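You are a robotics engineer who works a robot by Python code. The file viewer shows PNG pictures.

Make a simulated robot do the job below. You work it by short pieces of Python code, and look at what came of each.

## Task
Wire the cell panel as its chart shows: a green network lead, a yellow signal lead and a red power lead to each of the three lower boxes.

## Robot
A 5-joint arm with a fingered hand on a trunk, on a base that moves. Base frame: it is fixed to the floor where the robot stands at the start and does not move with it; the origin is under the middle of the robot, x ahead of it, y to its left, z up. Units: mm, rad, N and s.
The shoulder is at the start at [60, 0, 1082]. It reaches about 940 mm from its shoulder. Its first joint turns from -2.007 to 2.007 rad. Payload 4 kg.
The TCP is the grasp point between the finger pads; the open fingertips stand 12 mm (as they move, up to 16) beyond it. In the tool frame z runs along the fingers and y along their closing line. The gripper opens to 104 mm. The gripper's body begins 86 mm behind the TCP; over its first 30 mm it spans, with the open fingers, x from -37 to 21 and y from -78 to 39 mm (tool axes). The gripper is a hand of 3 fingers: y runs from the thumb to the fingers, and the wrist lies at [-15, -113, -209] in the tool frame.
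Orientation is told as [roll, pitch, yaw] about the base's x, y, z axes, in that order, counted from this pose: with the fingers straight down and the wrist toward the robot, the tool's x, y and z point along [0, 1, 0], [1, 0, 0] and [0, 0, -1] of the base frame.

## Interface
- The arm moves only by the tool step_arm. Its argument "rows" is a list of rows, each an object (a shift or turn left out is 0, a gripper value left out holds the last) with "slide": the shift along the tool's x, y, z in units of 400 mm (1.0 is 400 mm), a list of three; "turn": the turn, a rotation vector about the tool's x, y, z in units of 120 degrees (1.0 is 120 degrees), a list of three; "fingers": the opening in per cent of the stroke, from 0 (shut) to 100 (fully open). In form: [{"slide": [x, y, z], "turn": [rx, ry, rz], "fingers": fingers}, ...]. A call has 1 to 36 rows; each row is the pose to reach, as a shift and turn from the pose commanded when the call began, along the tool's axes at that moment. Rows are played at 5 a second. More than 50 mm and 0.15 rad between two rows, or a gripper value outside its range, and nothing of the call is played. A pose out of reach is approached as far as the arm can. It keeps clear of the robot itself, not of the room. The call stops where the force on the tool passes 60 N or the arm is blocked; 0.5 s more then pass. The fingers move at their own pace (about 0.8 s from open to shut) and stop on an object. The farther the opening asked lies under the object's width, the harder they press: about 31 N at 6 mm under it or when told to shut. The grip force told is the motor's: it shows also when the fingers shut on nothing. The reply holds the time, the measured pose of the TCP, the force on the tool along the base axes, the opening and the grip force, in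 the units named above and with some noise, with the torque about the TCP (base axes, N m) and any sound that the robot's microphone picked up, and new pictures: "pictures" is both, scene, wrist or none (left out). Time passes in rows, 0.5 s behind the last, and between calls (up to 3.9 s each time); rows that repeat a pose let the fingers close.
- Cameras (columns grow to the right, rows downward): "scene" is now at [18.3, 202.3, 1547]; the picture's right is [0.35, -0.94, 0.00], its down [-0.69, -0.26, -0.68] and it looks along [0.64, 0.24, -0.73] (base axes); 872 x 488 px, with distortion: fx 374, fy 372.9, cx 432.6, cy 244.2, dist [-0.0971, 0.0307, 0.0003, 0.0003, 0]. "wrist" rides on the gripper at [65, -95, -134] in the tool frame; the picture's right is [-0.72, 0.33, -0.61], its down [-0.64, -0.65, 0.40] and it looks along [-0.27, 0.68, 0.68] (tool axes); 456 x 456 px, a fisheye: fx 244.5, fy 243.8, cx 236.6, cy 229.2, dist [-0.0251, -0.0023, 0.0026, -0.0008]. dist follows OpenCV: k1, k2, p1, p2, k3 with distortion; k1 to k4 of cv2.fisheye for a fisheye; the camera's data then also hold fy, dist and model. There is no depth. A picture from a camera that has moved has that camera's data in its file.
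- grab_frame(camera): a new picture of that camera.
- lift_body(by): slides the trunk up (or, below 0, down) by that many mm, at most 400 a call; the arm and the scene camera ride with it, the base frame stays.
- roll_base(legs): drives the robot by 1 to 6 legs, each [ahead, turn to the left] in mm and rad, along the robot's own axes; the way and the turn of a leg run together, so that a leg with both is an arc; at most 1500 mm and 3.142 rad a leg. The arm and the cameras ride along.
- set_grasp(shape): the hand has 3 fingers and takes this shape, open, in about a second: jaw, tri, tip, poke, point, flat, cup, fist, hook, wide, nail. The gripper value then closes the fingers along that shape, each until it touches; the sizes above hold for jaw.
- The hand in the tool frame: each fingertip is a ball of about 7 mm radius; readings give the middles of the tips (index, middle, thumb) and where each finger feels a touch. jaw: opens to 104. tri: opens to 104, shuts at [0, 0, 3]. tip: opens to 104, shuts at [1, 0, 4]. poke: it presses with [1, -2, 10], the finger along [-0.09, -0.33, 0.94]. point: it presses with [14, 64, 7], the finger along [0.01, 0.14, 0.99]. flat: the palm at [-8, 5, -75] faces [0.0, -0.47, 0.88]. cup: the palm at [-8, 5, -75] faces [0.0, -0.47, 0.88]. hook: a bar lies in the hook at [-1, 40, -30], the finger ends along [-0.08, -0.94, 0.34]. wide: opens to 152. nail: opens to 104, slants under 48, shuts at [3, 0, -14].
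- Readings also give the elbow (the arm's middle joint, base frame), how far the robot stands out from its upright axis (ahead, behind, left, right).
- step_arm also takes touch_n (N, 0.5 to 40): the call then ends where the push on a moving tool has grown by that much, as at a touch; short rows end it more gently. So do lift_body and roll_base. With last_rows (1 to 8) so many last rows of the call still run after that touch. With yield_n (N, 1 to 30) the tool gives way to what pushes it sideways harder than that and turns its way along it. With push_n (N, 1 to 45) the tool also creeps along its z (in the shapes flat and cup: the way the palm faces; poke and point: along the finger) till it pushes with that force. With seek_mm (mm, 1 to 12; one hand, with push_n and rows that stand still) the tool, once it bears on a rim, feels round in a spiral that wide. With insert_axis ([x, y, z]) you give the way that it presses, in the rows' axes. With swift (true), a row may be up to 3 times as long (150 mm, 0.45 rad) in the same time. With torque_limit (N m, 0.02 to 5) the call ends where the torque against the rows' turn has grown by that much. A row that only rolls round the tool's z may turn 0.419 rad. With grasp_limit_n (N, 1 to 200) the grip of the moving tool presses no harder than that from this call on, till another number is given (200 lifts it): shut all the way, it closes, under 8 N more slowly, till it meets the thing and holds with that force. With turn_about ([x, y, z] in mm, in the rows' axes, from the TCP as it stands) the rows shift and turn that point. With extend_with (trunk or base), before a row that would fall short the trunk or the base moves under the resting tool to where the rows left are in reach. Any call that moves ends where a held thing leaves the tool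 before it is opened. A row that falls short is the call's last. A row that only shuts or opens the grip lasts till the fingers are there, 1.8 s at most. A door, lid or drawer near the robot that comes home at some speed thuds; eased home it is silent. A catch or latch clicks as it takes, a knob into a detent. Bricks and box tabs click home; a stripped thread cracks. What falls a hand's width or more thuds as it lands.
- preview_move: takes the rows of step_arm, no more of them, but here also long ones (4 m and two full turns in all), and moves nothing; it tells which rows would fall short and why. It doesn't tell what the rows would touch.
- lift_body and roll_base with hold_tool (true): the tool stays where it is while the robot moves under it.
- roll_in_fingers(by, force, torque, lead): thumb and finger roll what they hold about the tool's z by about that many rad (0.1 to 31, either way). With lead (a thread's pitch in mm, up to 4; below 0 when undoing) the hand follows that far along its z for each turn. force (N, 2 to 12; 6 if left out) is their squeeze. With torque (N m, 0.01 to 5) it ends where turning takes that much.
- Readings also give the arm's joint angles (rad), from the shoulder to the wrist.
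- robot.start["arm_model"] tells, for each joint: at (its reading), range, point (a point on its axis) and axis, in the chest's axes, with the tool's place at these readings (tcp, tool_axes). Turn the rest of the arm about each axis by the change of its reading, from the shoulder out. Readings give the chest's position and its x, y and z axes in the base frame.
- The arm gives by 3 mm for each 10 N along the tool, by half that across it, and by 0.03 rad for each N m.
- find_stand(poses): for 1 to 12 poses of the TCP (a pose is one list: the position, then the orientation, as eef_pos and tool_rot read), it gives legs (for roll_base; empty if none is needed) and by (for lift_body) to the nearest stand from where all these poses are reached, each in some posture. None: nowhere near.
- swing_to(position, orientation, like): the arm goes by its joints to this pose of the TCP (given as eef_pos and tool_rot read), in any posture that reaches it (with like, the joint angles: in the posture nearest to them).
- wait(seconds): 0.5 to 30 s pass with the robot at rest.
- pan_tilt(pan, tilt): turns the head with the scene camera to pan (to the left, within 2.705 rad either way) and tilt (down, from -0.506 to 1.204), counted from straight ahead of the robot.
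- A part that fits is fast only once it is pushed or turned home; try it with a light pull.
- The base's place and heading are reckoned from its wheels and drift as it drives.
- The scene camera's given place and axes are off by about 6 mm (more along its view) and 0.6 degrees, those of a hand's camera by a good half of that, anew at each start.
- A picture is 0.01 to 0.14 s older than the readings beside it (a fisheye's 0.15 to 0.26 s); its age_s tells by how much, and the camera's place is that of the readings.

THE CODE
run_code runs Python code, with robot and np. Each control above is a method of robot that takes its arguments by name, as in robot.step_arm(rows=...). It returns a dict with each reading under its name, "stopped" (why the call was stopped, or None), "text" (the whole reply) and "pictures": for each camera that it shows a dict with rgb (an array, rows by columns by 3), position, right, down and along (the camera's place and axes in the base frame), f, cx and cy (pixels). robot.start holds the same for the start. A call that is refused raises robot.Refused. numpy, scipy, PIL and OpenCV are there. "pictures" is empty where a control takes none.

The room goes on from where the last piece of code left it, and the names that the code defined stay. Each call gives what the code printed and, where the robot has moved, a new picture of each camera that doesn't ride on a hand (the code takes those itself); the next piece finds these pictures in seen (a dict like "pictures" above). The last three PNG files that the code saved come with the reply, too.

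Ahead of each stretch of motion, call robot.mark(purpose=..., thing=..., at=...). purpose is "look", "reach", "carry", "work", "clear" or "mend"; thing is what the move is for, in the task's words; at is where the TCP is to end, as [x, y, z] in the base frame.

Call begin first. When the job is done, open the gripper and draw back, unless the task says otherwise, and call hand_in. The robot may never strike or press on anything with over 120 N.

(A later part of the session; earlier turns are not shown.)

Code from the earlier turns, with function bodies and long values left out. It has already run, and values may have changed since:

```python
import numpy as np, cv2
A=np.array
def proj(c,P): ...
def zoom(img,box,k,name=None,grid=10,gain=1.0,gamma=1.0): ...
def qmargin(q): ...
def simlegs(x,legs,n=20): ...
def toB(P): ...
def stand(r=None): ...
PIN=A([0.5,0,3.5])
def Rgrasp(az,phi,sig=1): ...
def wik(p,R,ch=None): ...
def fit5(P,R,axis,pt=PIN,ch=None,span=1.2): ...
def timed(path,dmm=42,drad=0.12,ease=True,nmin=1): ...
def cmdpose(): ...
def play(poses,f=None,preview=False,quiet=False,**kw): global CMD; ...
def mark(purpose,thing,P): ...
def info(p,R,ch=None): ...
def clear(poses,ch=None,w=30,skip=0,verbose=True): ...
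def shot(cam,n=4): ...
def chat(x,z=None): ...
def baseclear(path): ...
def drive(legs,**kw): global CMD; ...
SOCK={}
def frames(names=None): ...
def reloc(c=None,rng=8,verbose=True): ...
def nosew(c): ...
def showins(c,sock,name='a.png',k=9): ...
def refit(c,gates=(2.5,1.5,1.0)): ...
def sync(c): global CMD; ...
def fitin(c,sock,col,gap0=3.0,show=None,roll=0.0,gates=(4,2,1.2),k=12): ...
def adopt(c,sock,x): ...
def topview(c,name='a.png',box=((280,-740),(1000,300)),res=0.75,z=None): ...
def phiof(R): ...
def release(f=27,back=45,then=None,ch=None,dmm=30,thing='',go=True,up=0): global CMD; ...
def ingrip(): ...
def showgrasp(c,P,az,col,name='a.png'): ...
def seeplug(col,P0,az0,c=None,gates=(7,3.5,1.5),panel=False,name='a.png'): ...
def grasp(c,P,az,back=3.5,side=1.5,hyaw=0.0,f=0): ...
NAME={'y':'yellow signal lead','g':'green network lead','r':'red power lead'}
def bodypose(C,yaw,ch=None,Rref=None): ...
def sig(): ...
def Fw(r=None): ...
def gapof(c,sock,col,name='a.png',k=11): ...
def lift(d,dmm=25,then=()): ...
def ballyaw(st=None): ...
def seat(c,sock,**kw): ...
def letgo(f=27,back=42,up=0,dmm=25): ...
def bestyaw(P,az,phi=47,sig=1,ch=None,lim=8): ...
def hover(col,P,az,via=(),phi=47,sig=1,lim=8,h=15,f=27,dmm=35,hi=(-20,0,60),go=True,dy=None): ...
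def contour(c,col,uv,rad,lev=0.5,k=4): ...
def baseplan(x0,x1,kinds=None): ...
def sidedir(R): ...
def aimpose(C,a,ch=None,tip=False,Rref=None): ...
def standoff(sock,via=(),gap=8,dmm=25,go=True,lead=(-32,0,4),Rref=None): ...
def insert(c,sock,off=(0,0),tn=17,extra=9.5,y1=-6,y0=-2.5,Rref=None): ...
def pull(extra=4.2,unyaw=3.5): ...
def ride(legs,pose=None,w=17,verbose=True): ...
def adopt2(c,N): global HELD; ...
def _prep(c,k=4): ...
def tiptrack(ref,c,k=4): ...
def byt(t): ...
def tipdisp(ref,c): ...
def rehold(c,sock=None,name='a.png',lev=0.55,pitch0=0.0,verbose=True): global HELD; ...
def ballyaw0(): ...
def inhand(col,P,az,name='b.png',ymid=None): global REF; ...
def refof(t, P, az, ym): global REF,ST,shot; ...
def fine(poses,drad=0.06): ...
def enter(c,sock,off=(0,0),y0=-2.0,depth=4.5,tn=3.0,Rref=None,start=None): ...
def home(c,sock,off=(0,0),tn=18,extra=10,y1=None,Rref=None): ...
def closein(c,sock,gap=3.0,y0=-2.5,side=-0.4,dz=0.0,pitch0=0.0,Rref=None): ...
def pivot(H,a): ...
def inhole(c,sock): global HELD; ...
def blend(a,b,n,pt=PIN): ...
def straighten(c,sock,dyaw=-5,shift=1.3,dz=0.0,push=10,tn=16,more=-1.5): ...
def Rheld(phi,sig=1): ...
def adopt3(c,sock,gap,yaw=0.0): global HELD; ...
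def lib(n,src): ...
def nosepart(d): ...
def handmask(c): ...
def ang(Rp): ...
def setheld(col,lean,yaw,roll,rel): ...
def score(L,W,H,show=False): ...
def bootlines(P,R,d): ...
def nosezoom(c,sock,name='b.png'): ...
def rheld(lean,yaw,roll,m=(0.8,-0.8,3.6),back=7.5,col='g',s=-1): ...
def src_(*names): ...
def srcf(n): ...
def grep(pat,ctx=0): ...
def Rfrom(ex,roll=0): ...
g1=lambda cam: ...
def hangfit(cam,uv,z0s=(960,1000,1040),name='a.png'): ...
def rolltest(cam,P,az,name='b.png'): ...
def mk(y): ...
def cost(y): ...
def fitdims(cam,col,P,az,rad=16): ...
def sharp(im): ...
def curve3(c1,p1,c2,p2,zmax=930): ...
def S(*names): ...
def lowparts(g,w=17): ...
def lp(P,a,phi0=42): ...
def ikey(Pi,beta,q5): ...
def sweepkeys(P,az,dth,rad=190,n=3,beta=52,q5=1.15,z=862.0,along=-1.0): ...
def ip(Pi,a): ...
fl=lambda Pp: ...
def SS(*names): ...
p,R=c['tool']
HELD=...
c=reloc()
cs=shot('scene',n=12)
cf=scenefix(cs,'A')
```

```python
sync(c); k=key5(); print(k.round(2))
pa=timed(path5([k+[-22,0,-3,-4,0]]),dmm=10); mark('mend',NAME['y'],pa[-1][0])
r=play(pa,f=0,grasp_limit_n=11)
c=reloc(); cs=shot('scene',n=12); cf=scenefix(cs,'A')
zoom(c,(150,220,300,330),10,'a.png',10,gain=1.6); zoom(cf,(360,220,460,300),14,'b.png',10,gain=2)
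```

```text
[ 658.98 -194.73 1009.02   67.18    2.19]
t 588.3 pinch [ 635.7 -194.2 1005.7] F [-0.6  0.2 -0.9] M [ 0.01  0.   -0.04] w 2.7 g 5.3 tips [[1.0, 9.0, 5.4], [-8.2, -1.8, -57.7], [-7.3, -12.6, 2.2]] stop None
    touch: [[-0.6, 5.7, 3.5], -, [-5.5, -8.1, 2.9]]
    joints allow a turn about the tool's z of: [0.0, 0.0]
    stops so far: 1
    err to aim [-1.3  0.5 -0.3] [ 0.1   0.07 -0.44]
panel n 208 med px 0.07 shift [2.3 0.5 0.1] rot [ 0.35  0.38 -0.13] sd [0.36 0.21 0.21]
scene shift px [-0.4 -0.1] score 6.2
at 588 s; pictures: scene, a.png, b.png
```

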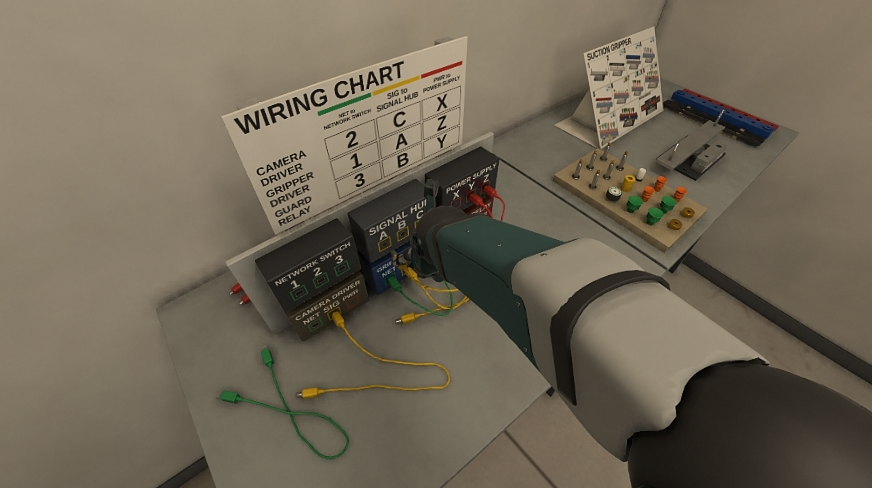

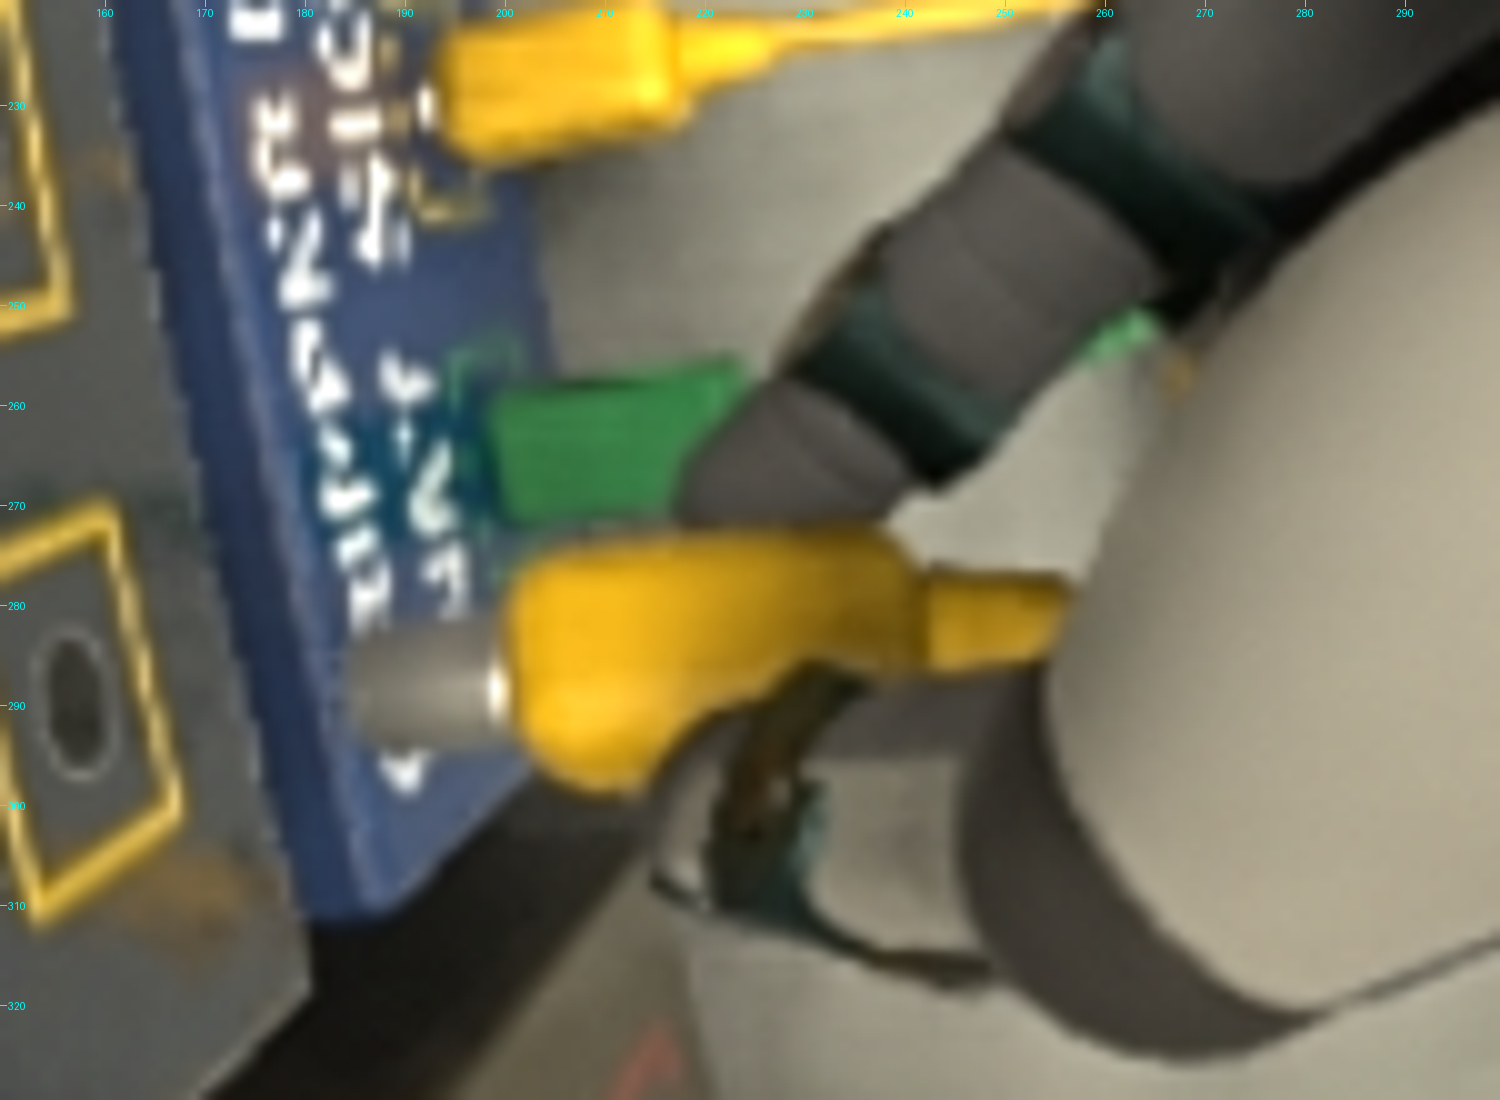

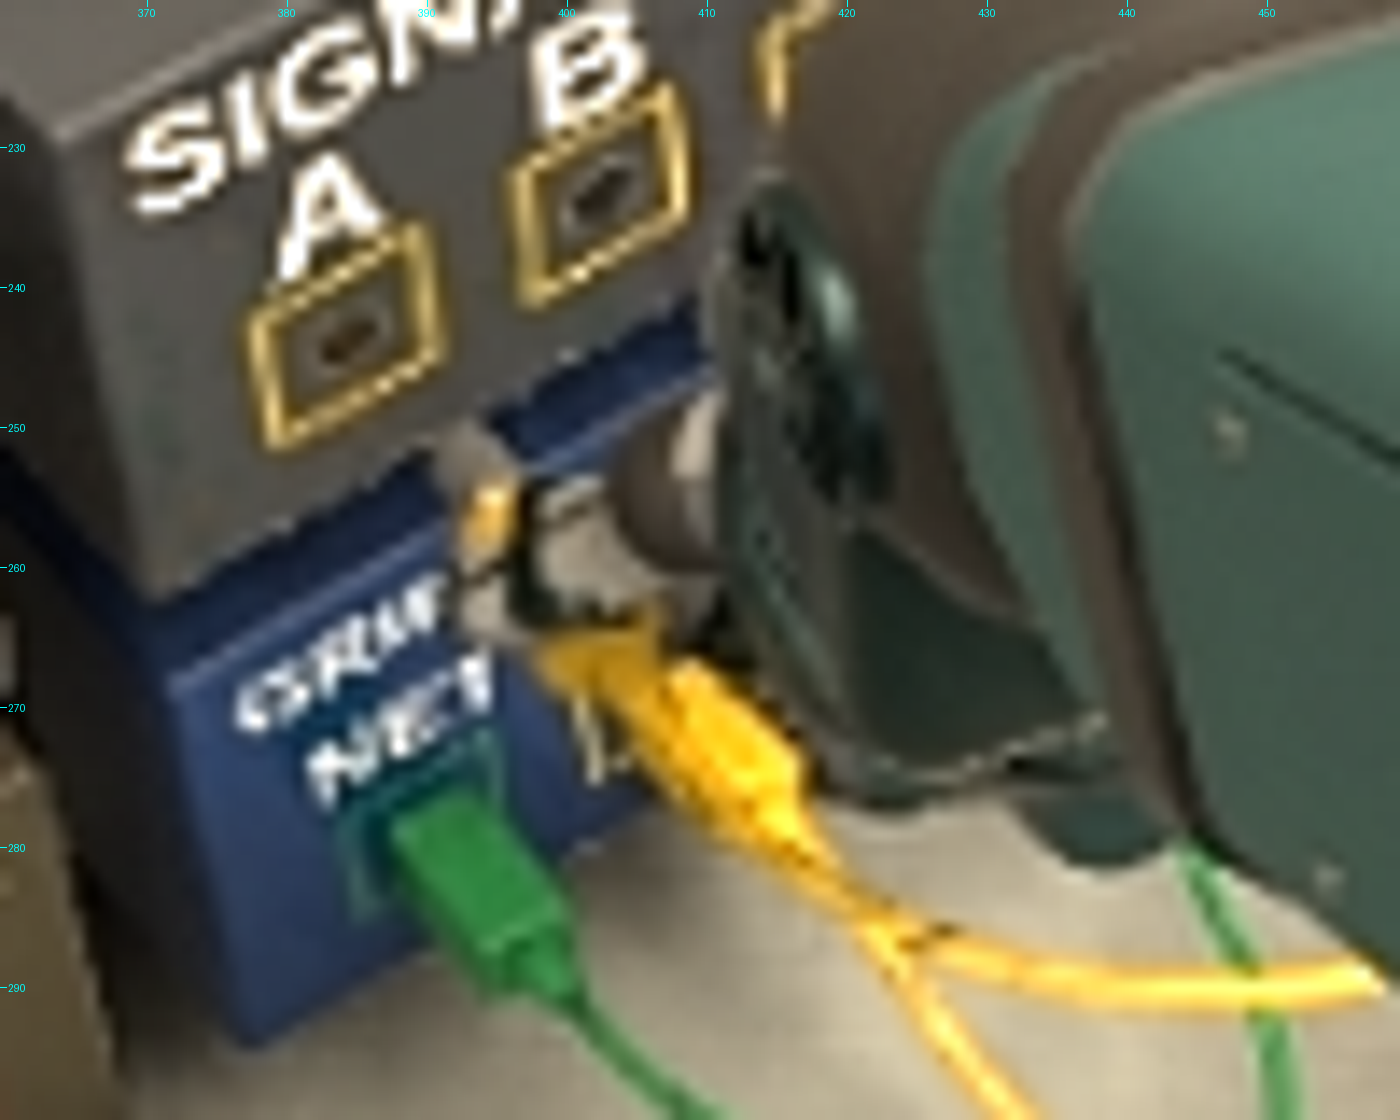

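```python
HELD=setheld('y',52,20,0,(-3,0,0.5)); sync(c)
g=flatpose(A([522,-192,880.]),50,25); kg=key5(g[:2]); print(kg.round(2),g[2])
pa=timed(path5([(575,-196,985,52,1.7),(530,-194,925,38,1.25),kg]),dmm=26,drad=.133); b,qm,rm=clear(pa,w=17); print(len(pa))
assert qm>.02
mark('mend',NAME['y'],pa[-1][0]); r=play(pa)
c=reloc(); cs=shot('scene',n=12); cf=scenefix(cs); refit2(c,cf,sy=10,sp=12); p,R=c['tool']; print(angs(R@HELD['R']),(p+R@HELD['P']).round(1))
```

```text
[ 522.   -192.    880.     30.89    1.1 ] 23.116680437334498
clear {'table': (22.9, 11, 1), 'boxes': (44.1, 0, 1)} qmargin 0.20 reach 0.732
12
t 591.2 pinch [ 522.8 -192.1  879. ] F [ 0.7 -0.6  0.1] M [-0.01  0.02 -0.02] w 2.2 g 5.1 tips [[1.0, 9.0, 5.4], [-8.6, -3.4, -57.2], [-5.9, -14.4, 3.3]] stop None
    touch: [[0.0, 6.0, 4.5], -, [-3.9, -9.6, 4.3]]
    joints allow a turn about the tool's z of: [0.0, 0.0]
    stops so far: 1
    err to aim [ 0.8 -0.1 -1. ] [ 0.21 -0.49 -0.03]
panel n 263 med px 0.05 shift [-2.1 -0.8  2.5] rot [-0.15  0.42 -0.22] sd [0.22 0.26 0.58]
scene shift px [ 1.3 -0.2] score 6.9
n 94/240 63/94 [-0.02 -0.06]
lean 52.5 yaw 14.0 roll 15.6 pinch rel [-1.6 -3.   2.5]
[ 37.1  -2.3 -15.6] [ 521.  -190.5  878.3]
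at 591 s; pictures: scene, a.png
```

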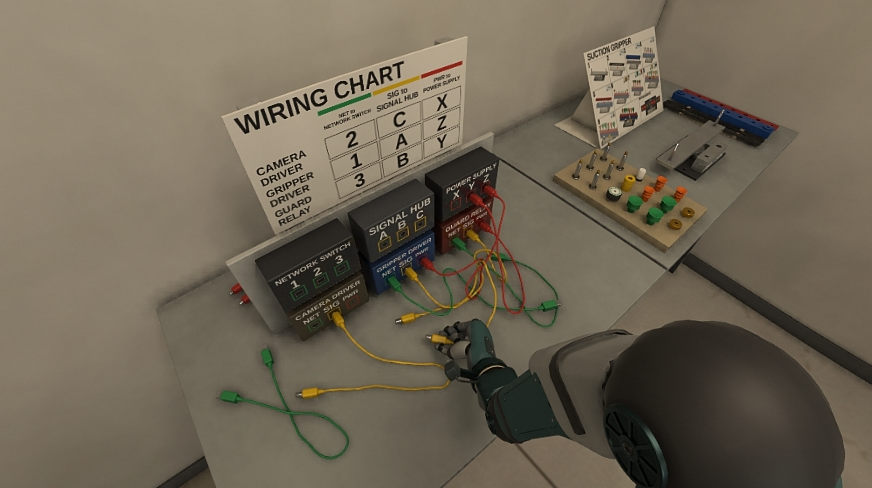

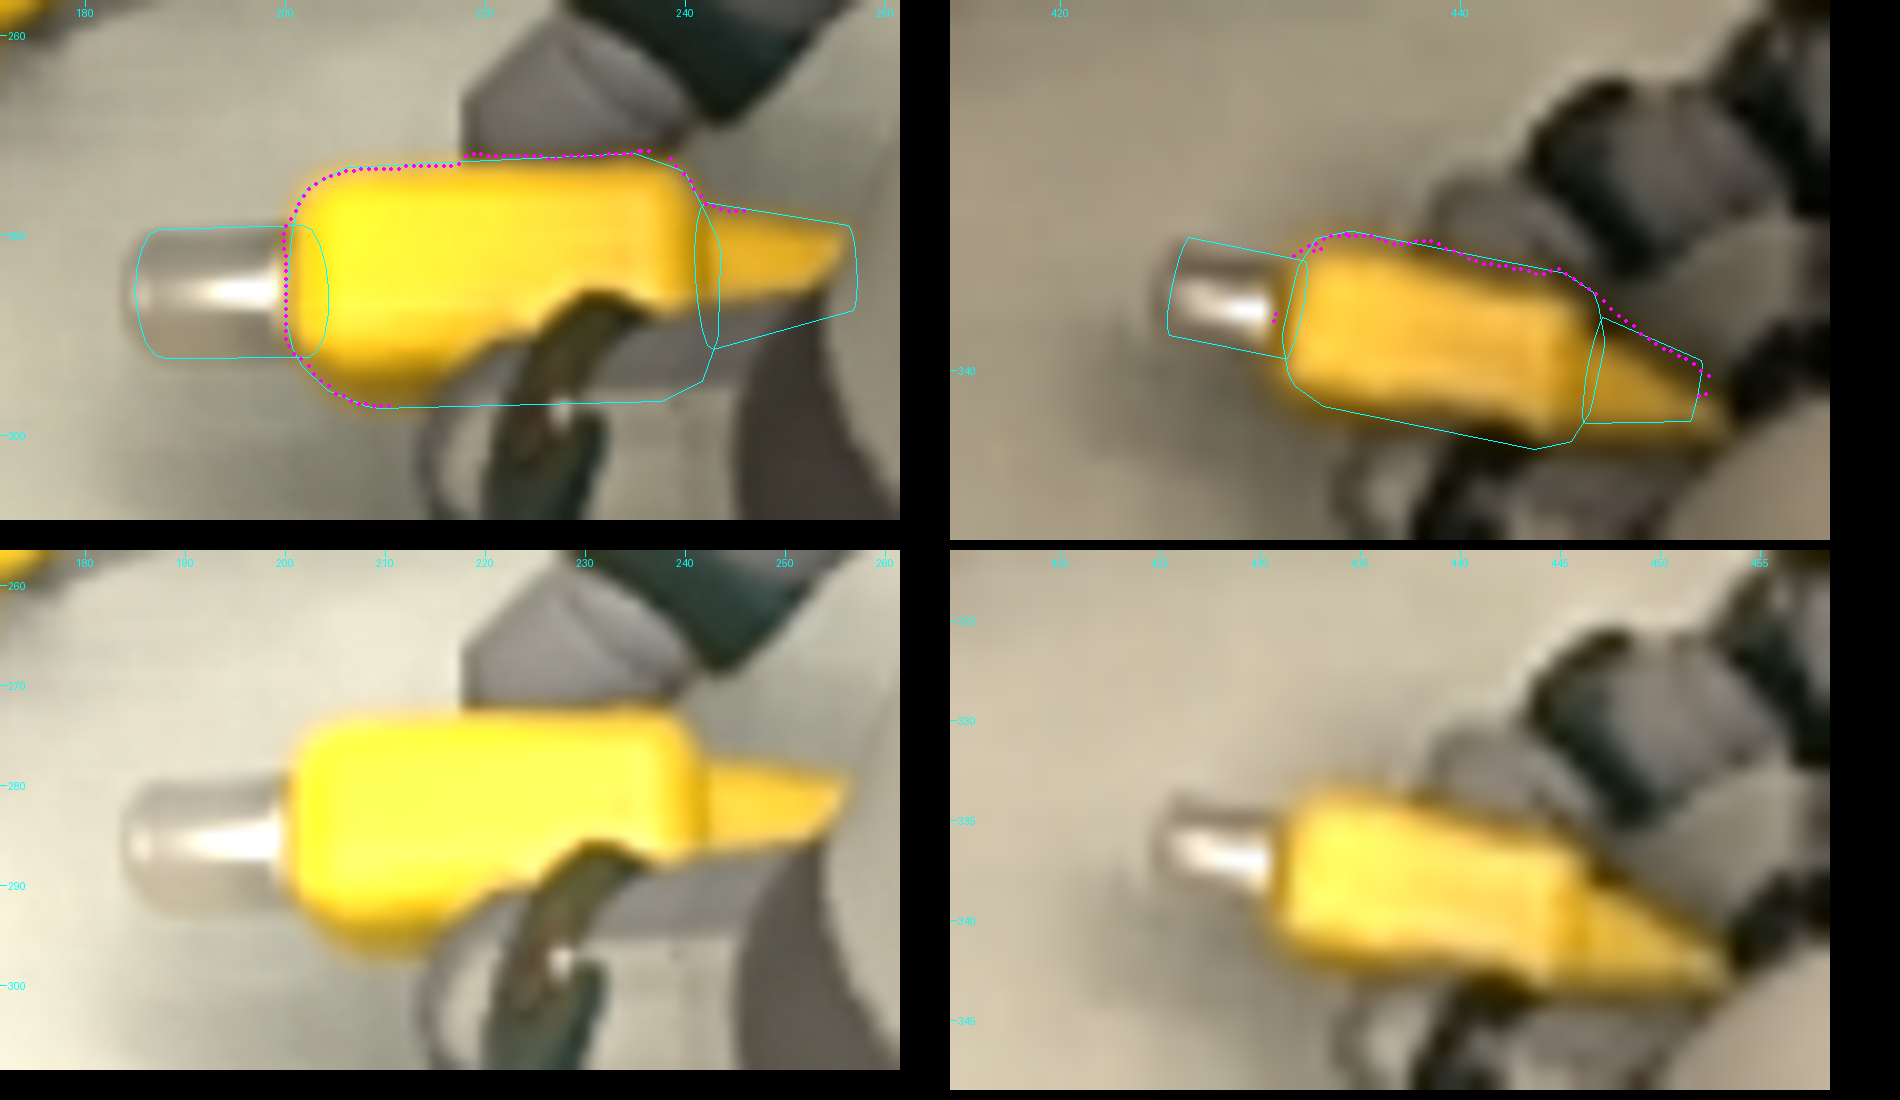

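```python
sync(c); p,R=cmdpose(); P0=p+R@PIN; print(P0)
poses=[flatpose(A([P0[0]+2*min(i/4,1),P0[1]-4*min(i/4,1),z]),50,23)[:2] for i,z in enumerate((877,872.5,868,864.5,862,860.5,859,857.5,856))]
r=play(poses,touch_n=1.8)
p,R=cmdpose(); r=play([(p+[0,0,.3],R)]*2,f=27,grasp_limit_n=200)
c,P,az=seeplug('y',p+R@PIN,42,panel=True,spread=(0,-12,12,24))
```

```text
[ 521.225 -193.125  881.6  ]
t 592.7 pinch [ 519.4 -194.2  865.1] F [-0.5  1.   0. ] M [ 0.02 -0.01  0.01] w 4.0 g 6.9 tips [[0.5, 8.8, 3.7], [-8.0, -1.5, -57.9], [-5.9, -14.4, 3.3]] stop stopped in row 5: the force on the tool changed by as much as was asked; the commanded pose now lies on the row's line, as far along as the tool got
    touch: [[-0.6, 5.8, 4.5], -, [-4.9, -9.9, 3.7]]
    joints allow a turn about the tool's z of: [0.0, 0.0]
    stops so far: 1
    stopped in row 5: the force on the tool changed by as much as was asked; the commanded pose now lies on the row's line, as far along as the tool got
    err to aim [-3.8  3.   9. ] [ 0.03 -0.51  0.04]
t 594.1 pinch [ 521.1 -195.   866.7] F [ 0.2 -0.1 -0.4] M [0.01 0.01 0.  ] w 28.1 g 0.1 tips [[0.1, 21.9, 3.8], [-8.9, -3.6, -47.6], [-1.3, -22.3, 2.5]] stop None
    joints allow a turn about the tool's z of: [0.0, 0.0]
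    stops so far: 1
    err to aim [ 1.7 -0.8  1.3] [0. 0. 0.]
panel n 254 med px 0.05 shift [1.2 0.6 0.6] rot [-0.16  0.24  0.1 ] sd [0.2  0.27 0.61]
plug [ 521.8 -188.6  858.2] az 39.9 n 88 e 0.19 pinch rel [-3.1 -4.4  6.7] phi 50.1 hand az 23.0
at 594 s; pictures: scene, a.png
```

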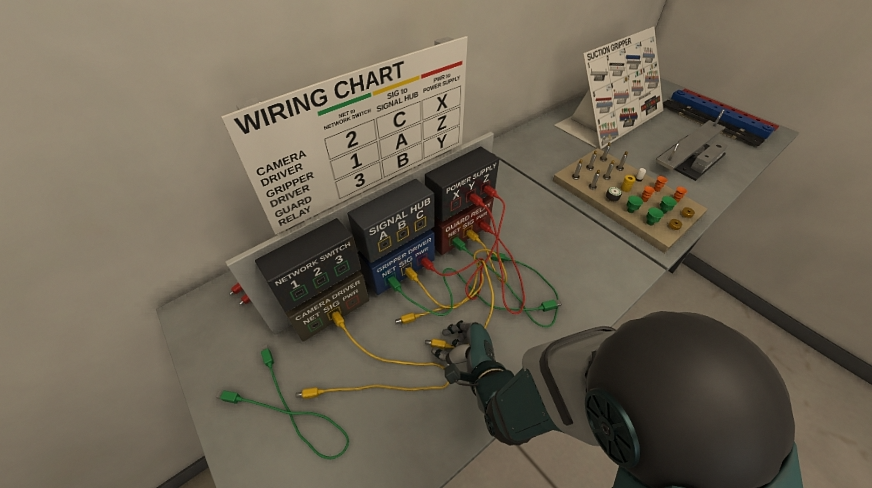

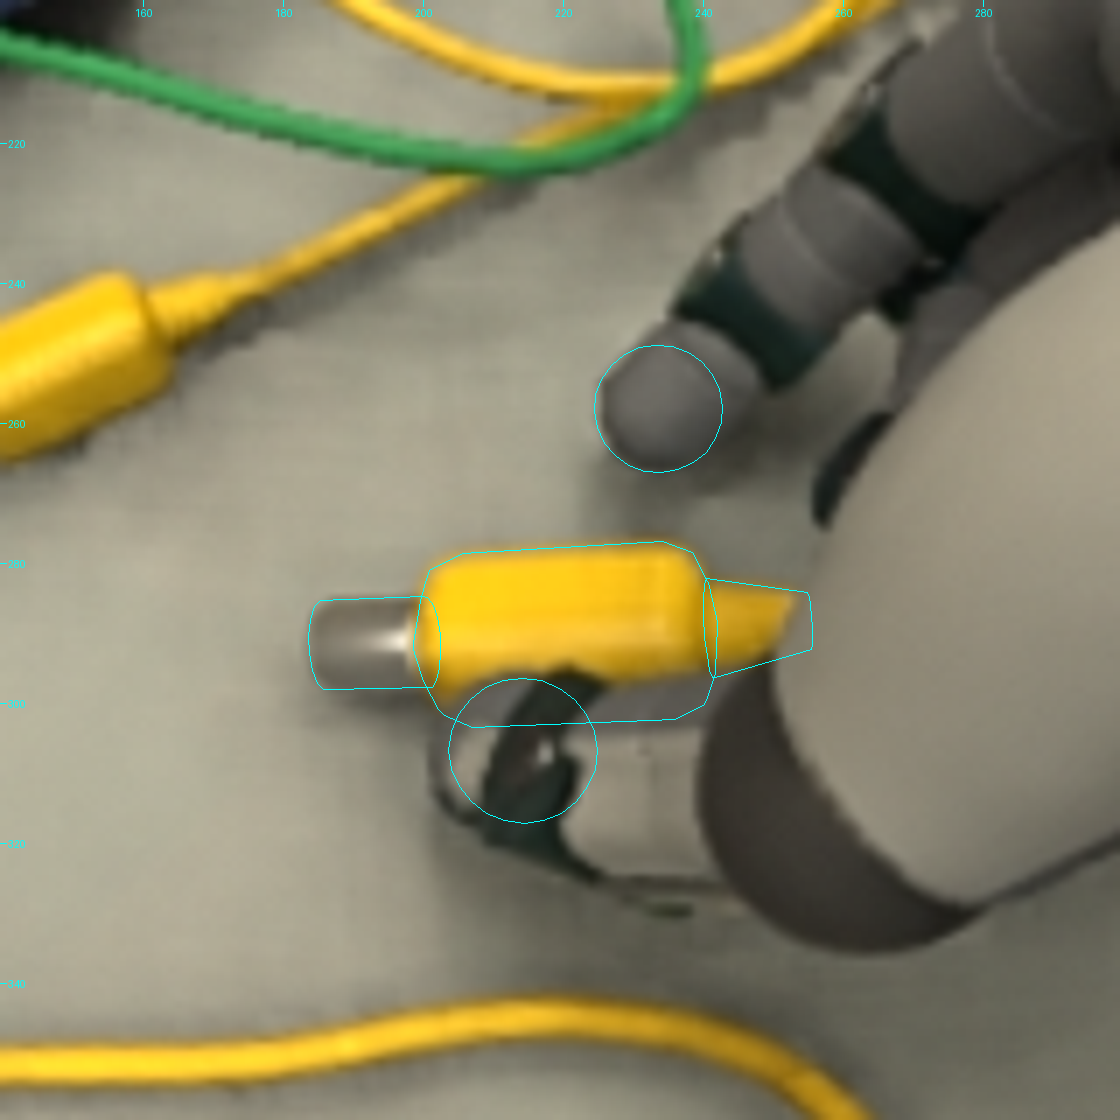

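```python
x0=stand(); print(x0)
for legs in ([[100,.2]],[[115,.2]],[[125,.25]]):
    x1=simlegs(x0,legs)[-1]; ch=chat(x1); out=[]
    for PP,a in (((522,-188.6,859.5),40),((592,58,859.5),62)):
        Rg=Rgrasp(np.radians(a),np.radians(42),1); g=fit5(A(PP),Rg,Rg[:,1],ch=ch,span=.8); q=wik(g[0],g[1],ch)[0]; out.append((round(leanof(g[1],1),1),q.round(2),round(qmargin(q),2)))
    H0=HELD; HELD=fakeheld('y',43); ro=[round(np.degrees(aimpose(SOCK[s]+[-5,0,0],-1,ch=ch,tip=True)[2])) for s in 'ABC']; HELD=H0
    print(legs,x1.round(2),out,ro,baseclear(simlegs(x0,legs)))
print(robot.start['arm_model'] if 0 else '')
```

```text
[14.965 22.985 -1.596]
[[100, 0.2]] [ 22.43 -76.57  -1.4 ] [(np.float64(38.0), array([-1.21,  0.52,  2.41, -0.68,  0.91]), np.float64(0.16)), (np.float64(45.1), array([-1.66,  0.68,  2.12, -0.63,  1.03]), np.float64(0.29))] [41, 39, 36] {'legL': 75, 'barL': 97, 'edge': 304}
[[115, 0.2]] [ 23.55 -91.5   -1.4 ] [(np.float64(40.7), array([-1.24,  0.54,  2.43, -0.75,  0.96]), np.float64(0.13)), (np.float64(48.0), array([-1.69,  0.71,  2.12, -0.69,  1.07]), np.float64(0.27))] [42, 39, 37] {'legL': 75, 'barL': 97, 'edge': 302}
[[125, 0.25]] [  27.4  -101.07   -1.35] [(np.float64(42.4), array([-1.2 ,  0.54,  2.46, -0.8 ,  0.99]), np.float64(0.1)), (np.float64(50.4), array([-1.65,  0.72,  2.14, -0.75,  1.11]), np.float64(0.3))] [43, 40, 37] {'legL': 75, 'barL': 97, 'edge': 299}
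at 594 s; pictures: none, as the robot has not moved
```

```python
sync(c); k=key5(); pa=timed(path5([k+[-2,3,15,0,0],k+[-18,10,48,4,-.05]]),dmm=25); clear(pa,w=27)
legs=[[118,.16]]; g,x1,w=ride(legs,pa[-1],w=27)
mark('reach',NAME['y'],P); r=play(pa); r=drive(legs)
c=reloc(rng=25); print(stand())
c,P,az=seeplug('y',P,40,c=c,spread=(0,-10,10)); g=lp(P,np.degrees(az)); print(leanof(g[1],1),info(*g))
```

```text
clear {'table': (13.4, 0, 1)} qmargin 0.16 reach 0.484
ride {'table': 55.4} tool ends [ 535. -223.  915.] stand [ 21. -95.] -82.3 {'legL': 75, 'barL': 97, 'edge': 305}
t 595.7 pinch [ 503.9 -184.6  916. ] F [-0.2  0.3  0.2] M [0.02 0.02 0.03] w 28.1 g 0.1 tips [[0.1, 21.9, 3.8], [-8.9, -3.6, -47.6], [-1.3, -22.3, 2.5]] stop None
    joints allow a turn about the tool's z of: [0.0, 0.0]
    stops so far: 1
    err to aim [-0.4 -0.6  3.2] [ 0.32 -0.65 -0.27]
t 597.1 pinch [ 536.8 -225.5  914.9] F [ 0.  -1.1  0.8] M [ 0.   -0.01  0.03] w 28.1 g 0.1 tips [[0.1, 21.9, 3.8], [-8.9, -3.6, -47.6], [-1.3, -22.3, 2.5]] stop None
    stops so far: 1
stand [ 19.896 -95.358  -1.442] wanted [ 21.43  -94.712  -1.436]
panel n 290 med px 0.05 shift [ 1.4  3.3 -0.3] rot [-0.08  0.24  0.34] sd [0.21 0.21 0.37]
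[ 20.207 -94.736  -1.436]
plug [ 521.8 -188.7  858.2] az 40.2 n 146 e 0.22 pinch rel [ -9.4 -35.2  56.3] phi 45.7 hand az 33.8
41.24812919188588 q [-1.29  0.55  2.42 -0.75  0.97] err 0.000 reach 0.453 margin 0.15
at 597 s; pictures: scene, a.png
```

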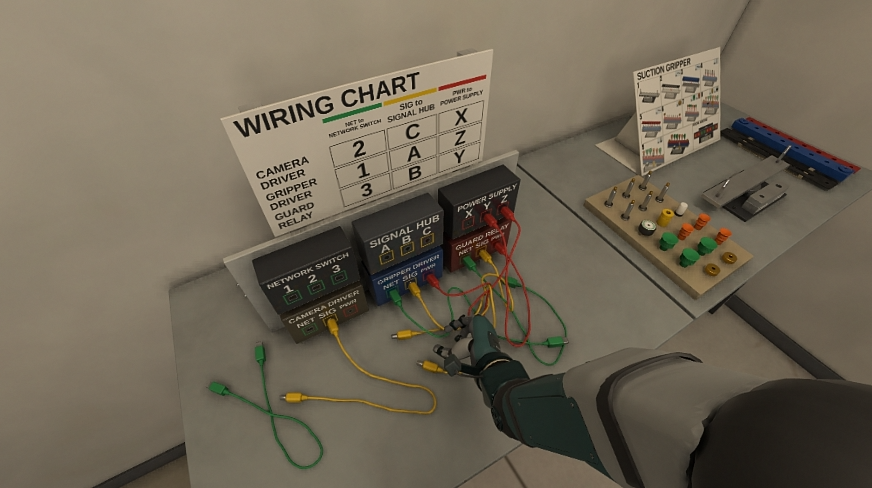

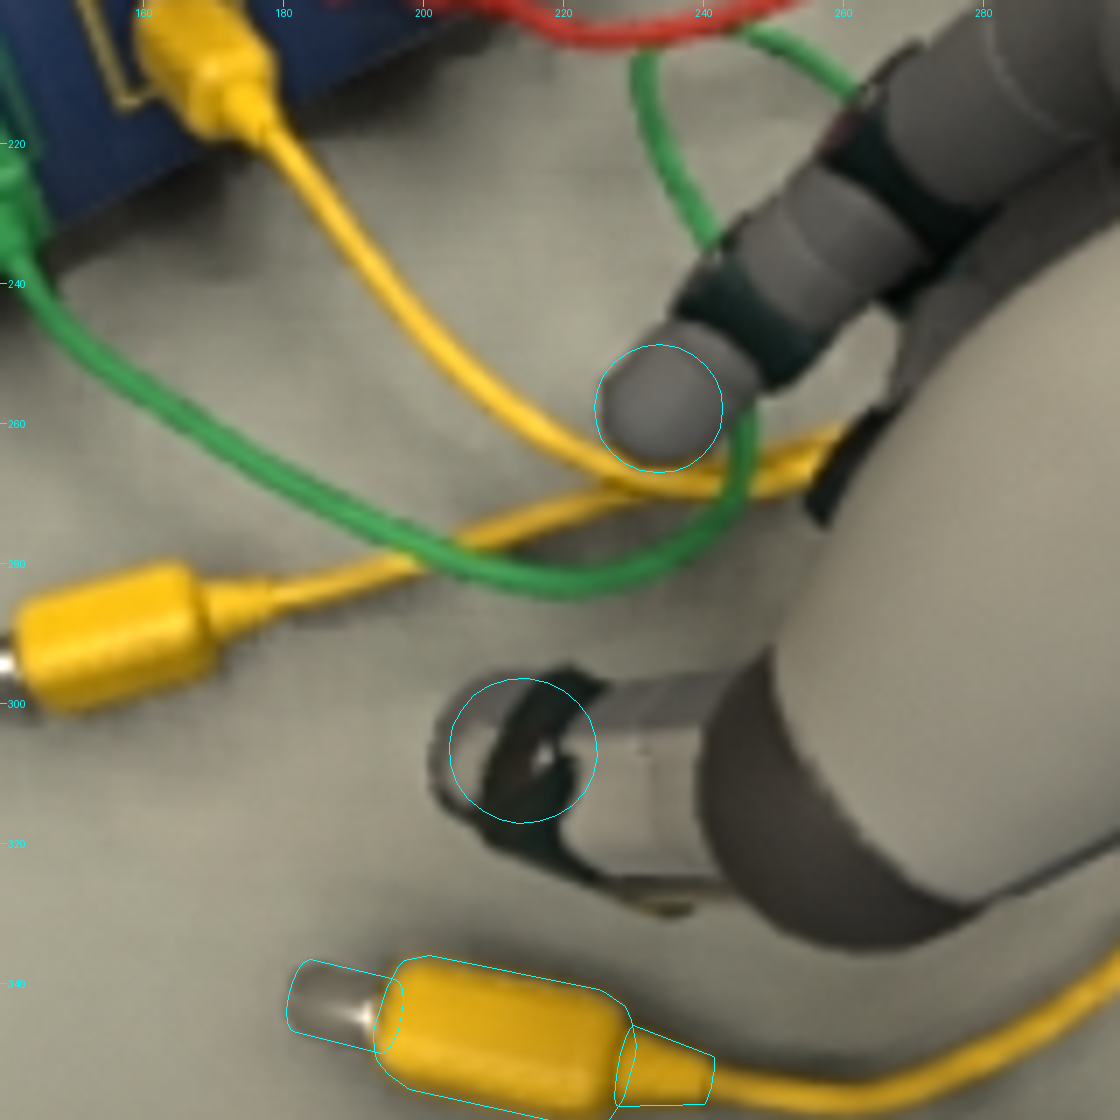

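```python
lib(63,'''
def comedown(col,P,azd,via=(),h=18,back=2.3,dyaw=1.0,panel=True,f=27,dmm=25,go=True,phi0=42):
    """to just above a lying plug, a look from there, then down to the table"""
    g=lp(A([P[0],P[1],ZT+8+h])-dirn(azd,0)*(back+2),azd+dyaw,phi0); pa=timed(path5(list(via)+[key5(g)]),dmm=dmm,drad=.133); b,qm,rm=clear(pa,w=f); print(len(pa),'rows; lean %.1f'%leanof(g[1],1))
    if not go: return pa
    assert qm>.02 and rm<.99 and min(v[0] for v in b.values())>3
    mark('reach',NAME[col],P); play(pa,f=f); return seeplug(col,P,azd,panel=panel,spread=(0,-6,6),gates=(4,2.5,1.5))
def handaz(R): return np.degrees(np.arctan2(R[0,1],-R[1,1]))
''')
sync(c); c,P,az=comedown('y',P,np.degrees(az),via=[key5(lp(P+[-2,-6,40],40))])
```

```text
clear {'table': (19.1, 4, 1)} qmargin 0.13 reach 0.455
5 rows; lean 39.0
t 598.5 pinch [ 518.1 -190.2  875.4] F [ 0.3 -0.3  0.2] M [ 0.02 -0.01  0.  ] w 28.1 g 0.0 tips [[0.1, 21.9, 3.8], [-8.9, -3.6, -47.6], [-1.3, -22.3, 2.5]] stop None
    joints allow a turn about the tool's z of: [0.0, 0.0]
    stops so far: 1
    err to aim [-0.5  1.2 -0.7] [ 0.16 -0.53 -0.14]
panel n 309 med px 0.06 shift [ 1.5 -3.   1.7] rot [-0.21  0.21  0.03] sd [0.17 0.24 0.45]
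plug [ 521.8 -188.7  858.2] az 39.9 n 82 e 0.26 pinch rel [-5.4 -1.3 19.3] phi 39.2 hand az 41.1
at 599 s; pictures: scene, a.png
```

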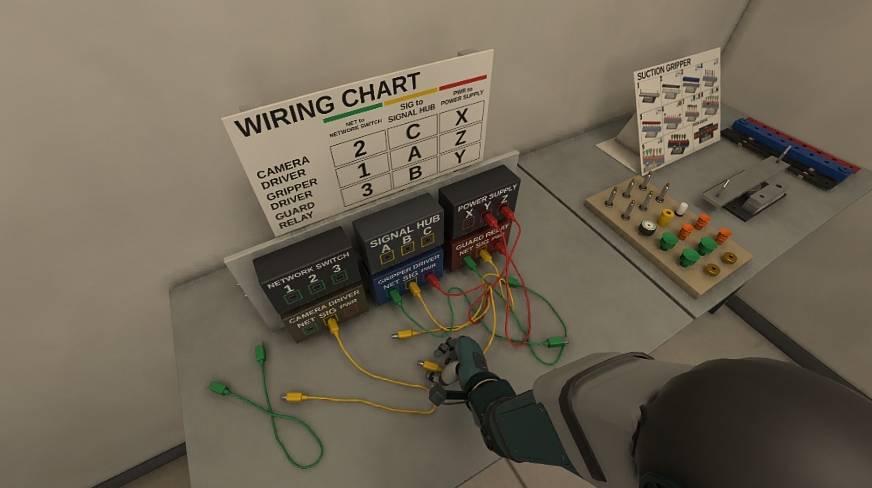

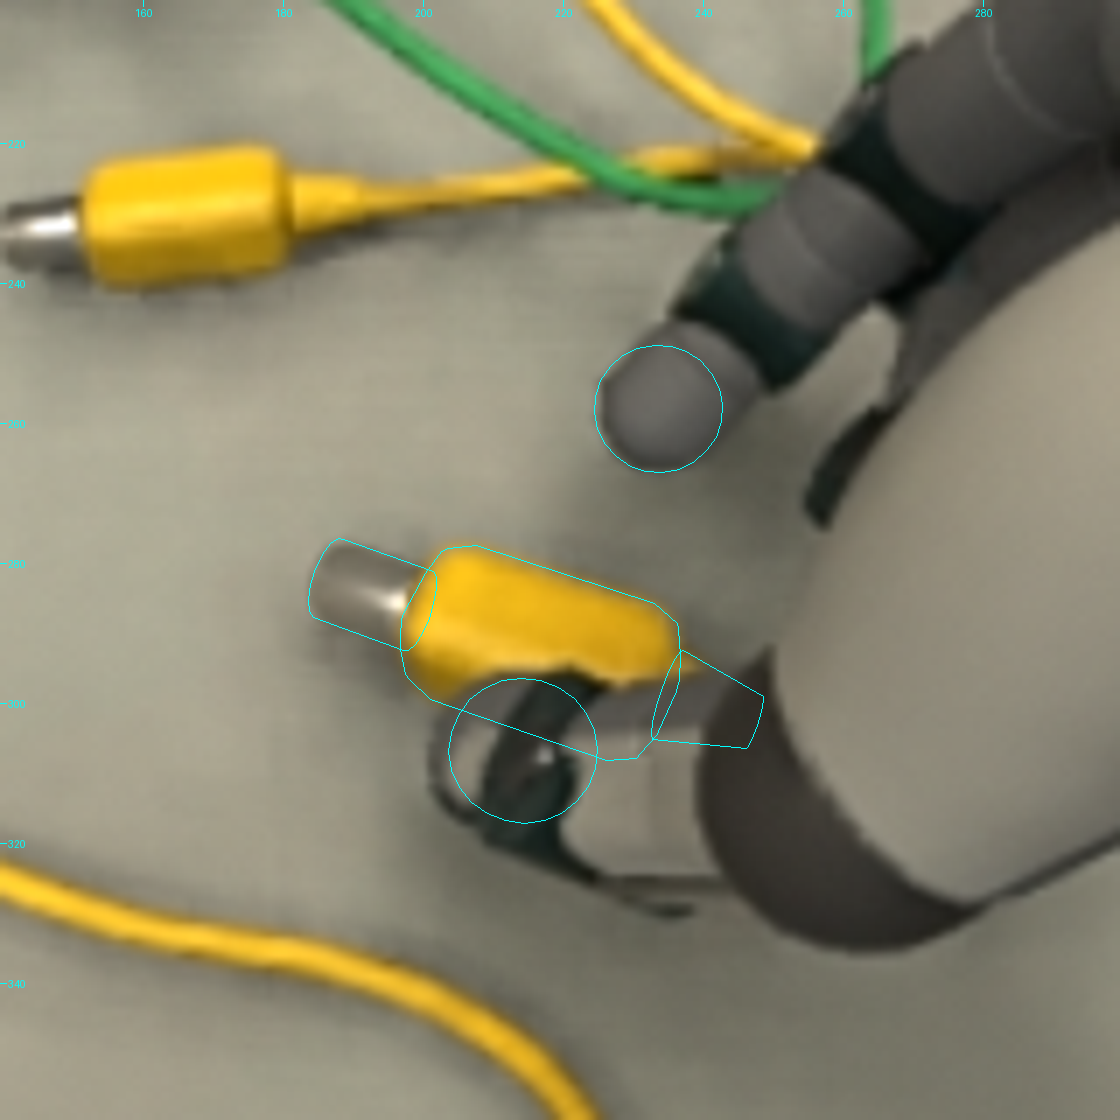

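```python
ok=descend(c,P,az,back=2.3,side=0.2,hyaw=np.radians(-.6)); print(ok)
c,P,az=seeplug('y',P,np.degrees(az),panel=True,spread=(0,),gates=(4,2.5,1.5))
```

```text
lean -> 41.2
t 600.6 pinch [ 519.5 -190.3  862.5] F [-0.9  0.1  0.6] M [0.03 0.01 0.03] w 28.2 g 0.0 tips [[0.1, 21.9, 3.8], [-8.9, -3.6, -47.6], [0.2, -22.3, 3.7]] stop stopped in row 8: the force on the tool changed by as much as was asked; the commanded pose now lies on the row's line, as far along as the tool got
    touch: [-, -, [-5.1, -23.9, 12.3]]
    joints allow a turn about the tool's z of: [0.0, 0.0]
    stops so far: 1
    stopped in row 8: the force on the tool changed by as much as was asked; the commanded pose now lies on the row's line, as far along as the tool got
    err to aim [-0.3 -0.3 10.8] [0.1  0.07 0.05]
True
panel n 300 med px 0.06 shift [-0.8  0.7 -2.5] rot [-0.17  0.19 -0.01] sd [0.16 0.24 0.51]
plug [ 522.1 -189.   858.2] az 40.7 n 113 e 0.32 pinch rel [-1.8  1.8  1.5] phi 40.8 hand az 40.5
at 601 s; pictures: scene, a.png
```

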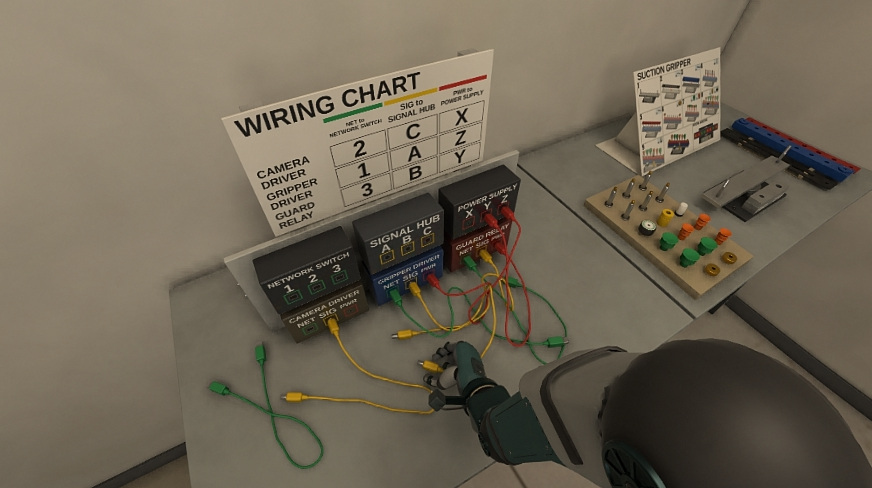

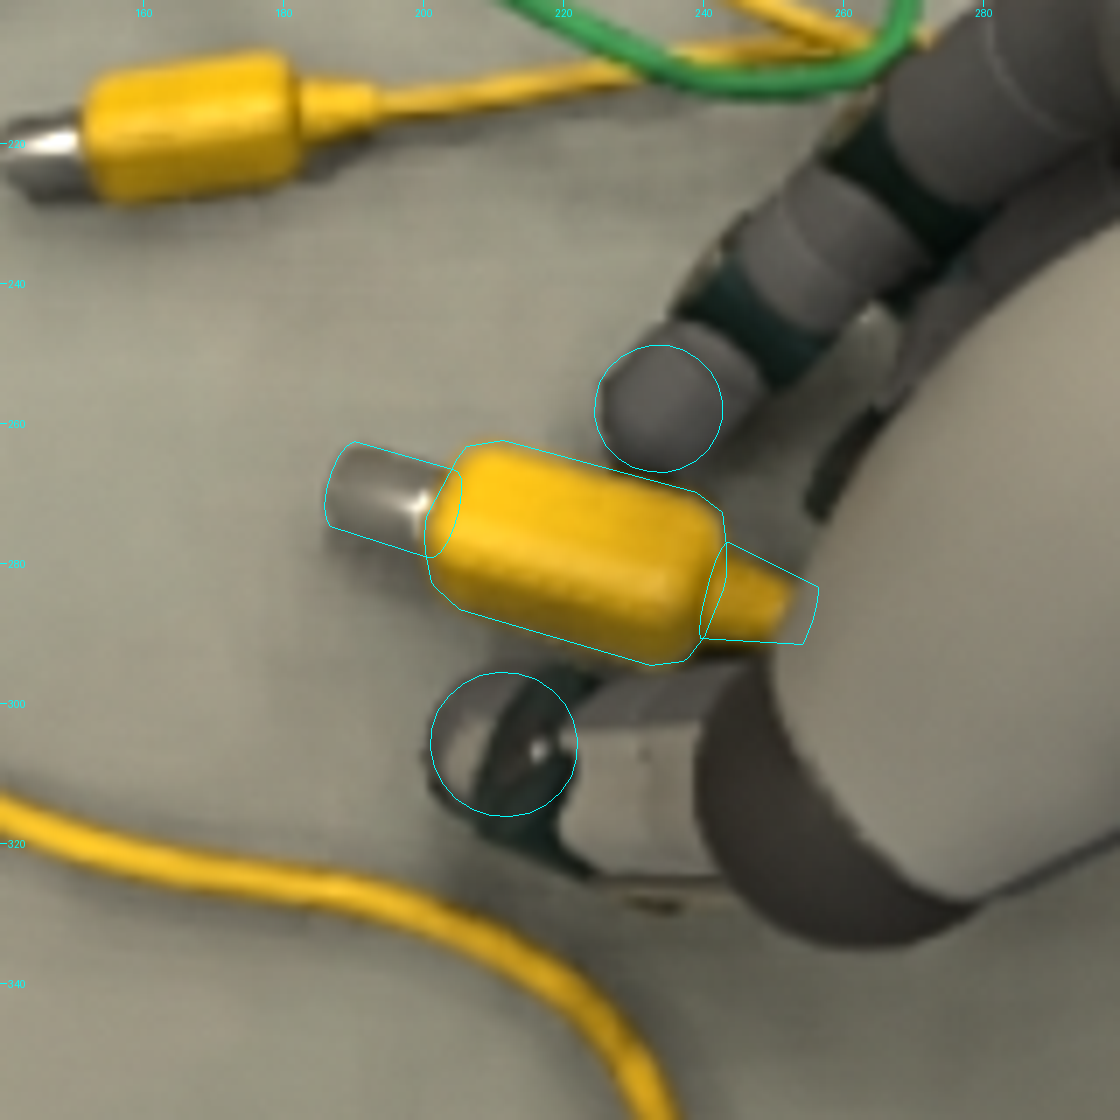

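```python
lib(64,'''
def pinchup(c,P,az,col,back=2.2,side=0.2,dyaw=0.0,lim=200,up=0.2,sy=5,sp=5):
    """centre the open tips on the plug, close, and fit it in the hand"""
    global HELD
    sync(c); p,R=cmdpose(); P0=p+R@PIN; T=P+Rz(az)@A([-back,side,0]); T[2]=P0[2]+up; Ri=Rz(np.radians(dyaw))@R; g=fit5(T,Ri,Ri[:,1])[:2]
    play([g,g,g],f=[27,0,0],grasp_limit_n=lim)
    c=reloc(verbose=False); p,R=c['tool']; HELD=dict(col=col,P=R.T@(P-p),R=R.T@Rz(az)); print('before',heldinfo())
    cs=shot('scene',n=8); cf=scenefix(cs); c['cf']=cf
    if col!='g': refit2(c,cf,sy=sy,sp=sp,starts=(0,))
    return c
''')
c=pinchup(c,P,az,'y')
```

```text
t 602.4 pinch [ 520.7 -190.3  860.9] F [ 0.6 -0.5 -0.2] M [ 0.02 -0.01  0.  ] w 10.9 g 30.9 tips [[1.3, 11.5, 3.1], [-8.3, -4.0, -54.0], [0.6, -11.5, 2.5]] stop None
    mean force: [-0.05, -0.12, 0.29]
    touch: [[0.8, 9.1, 3.1], -, [-0.1, -6.7, 2.1]]
    joints allow a turn about the tool's z of: [0.0, 0.0]
    stops so far: 1
    err to aim [ 0.4 -0.   1. ] [ 0.03 -0.36 -0.15]
before lean 40.8 yaw 0.3 roll -0.0 pinch rel [-1.8 -0.7  2. ]
scene shift px [0.5 0.1] score 7.3
n 91/129 86/104 [-0.1   0.12]
lean 41.8 yaw 2.6 roll -9.1 pinch rel [-2.   1.9  1.9]
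at 602 s; pictures: scene, a.png
```

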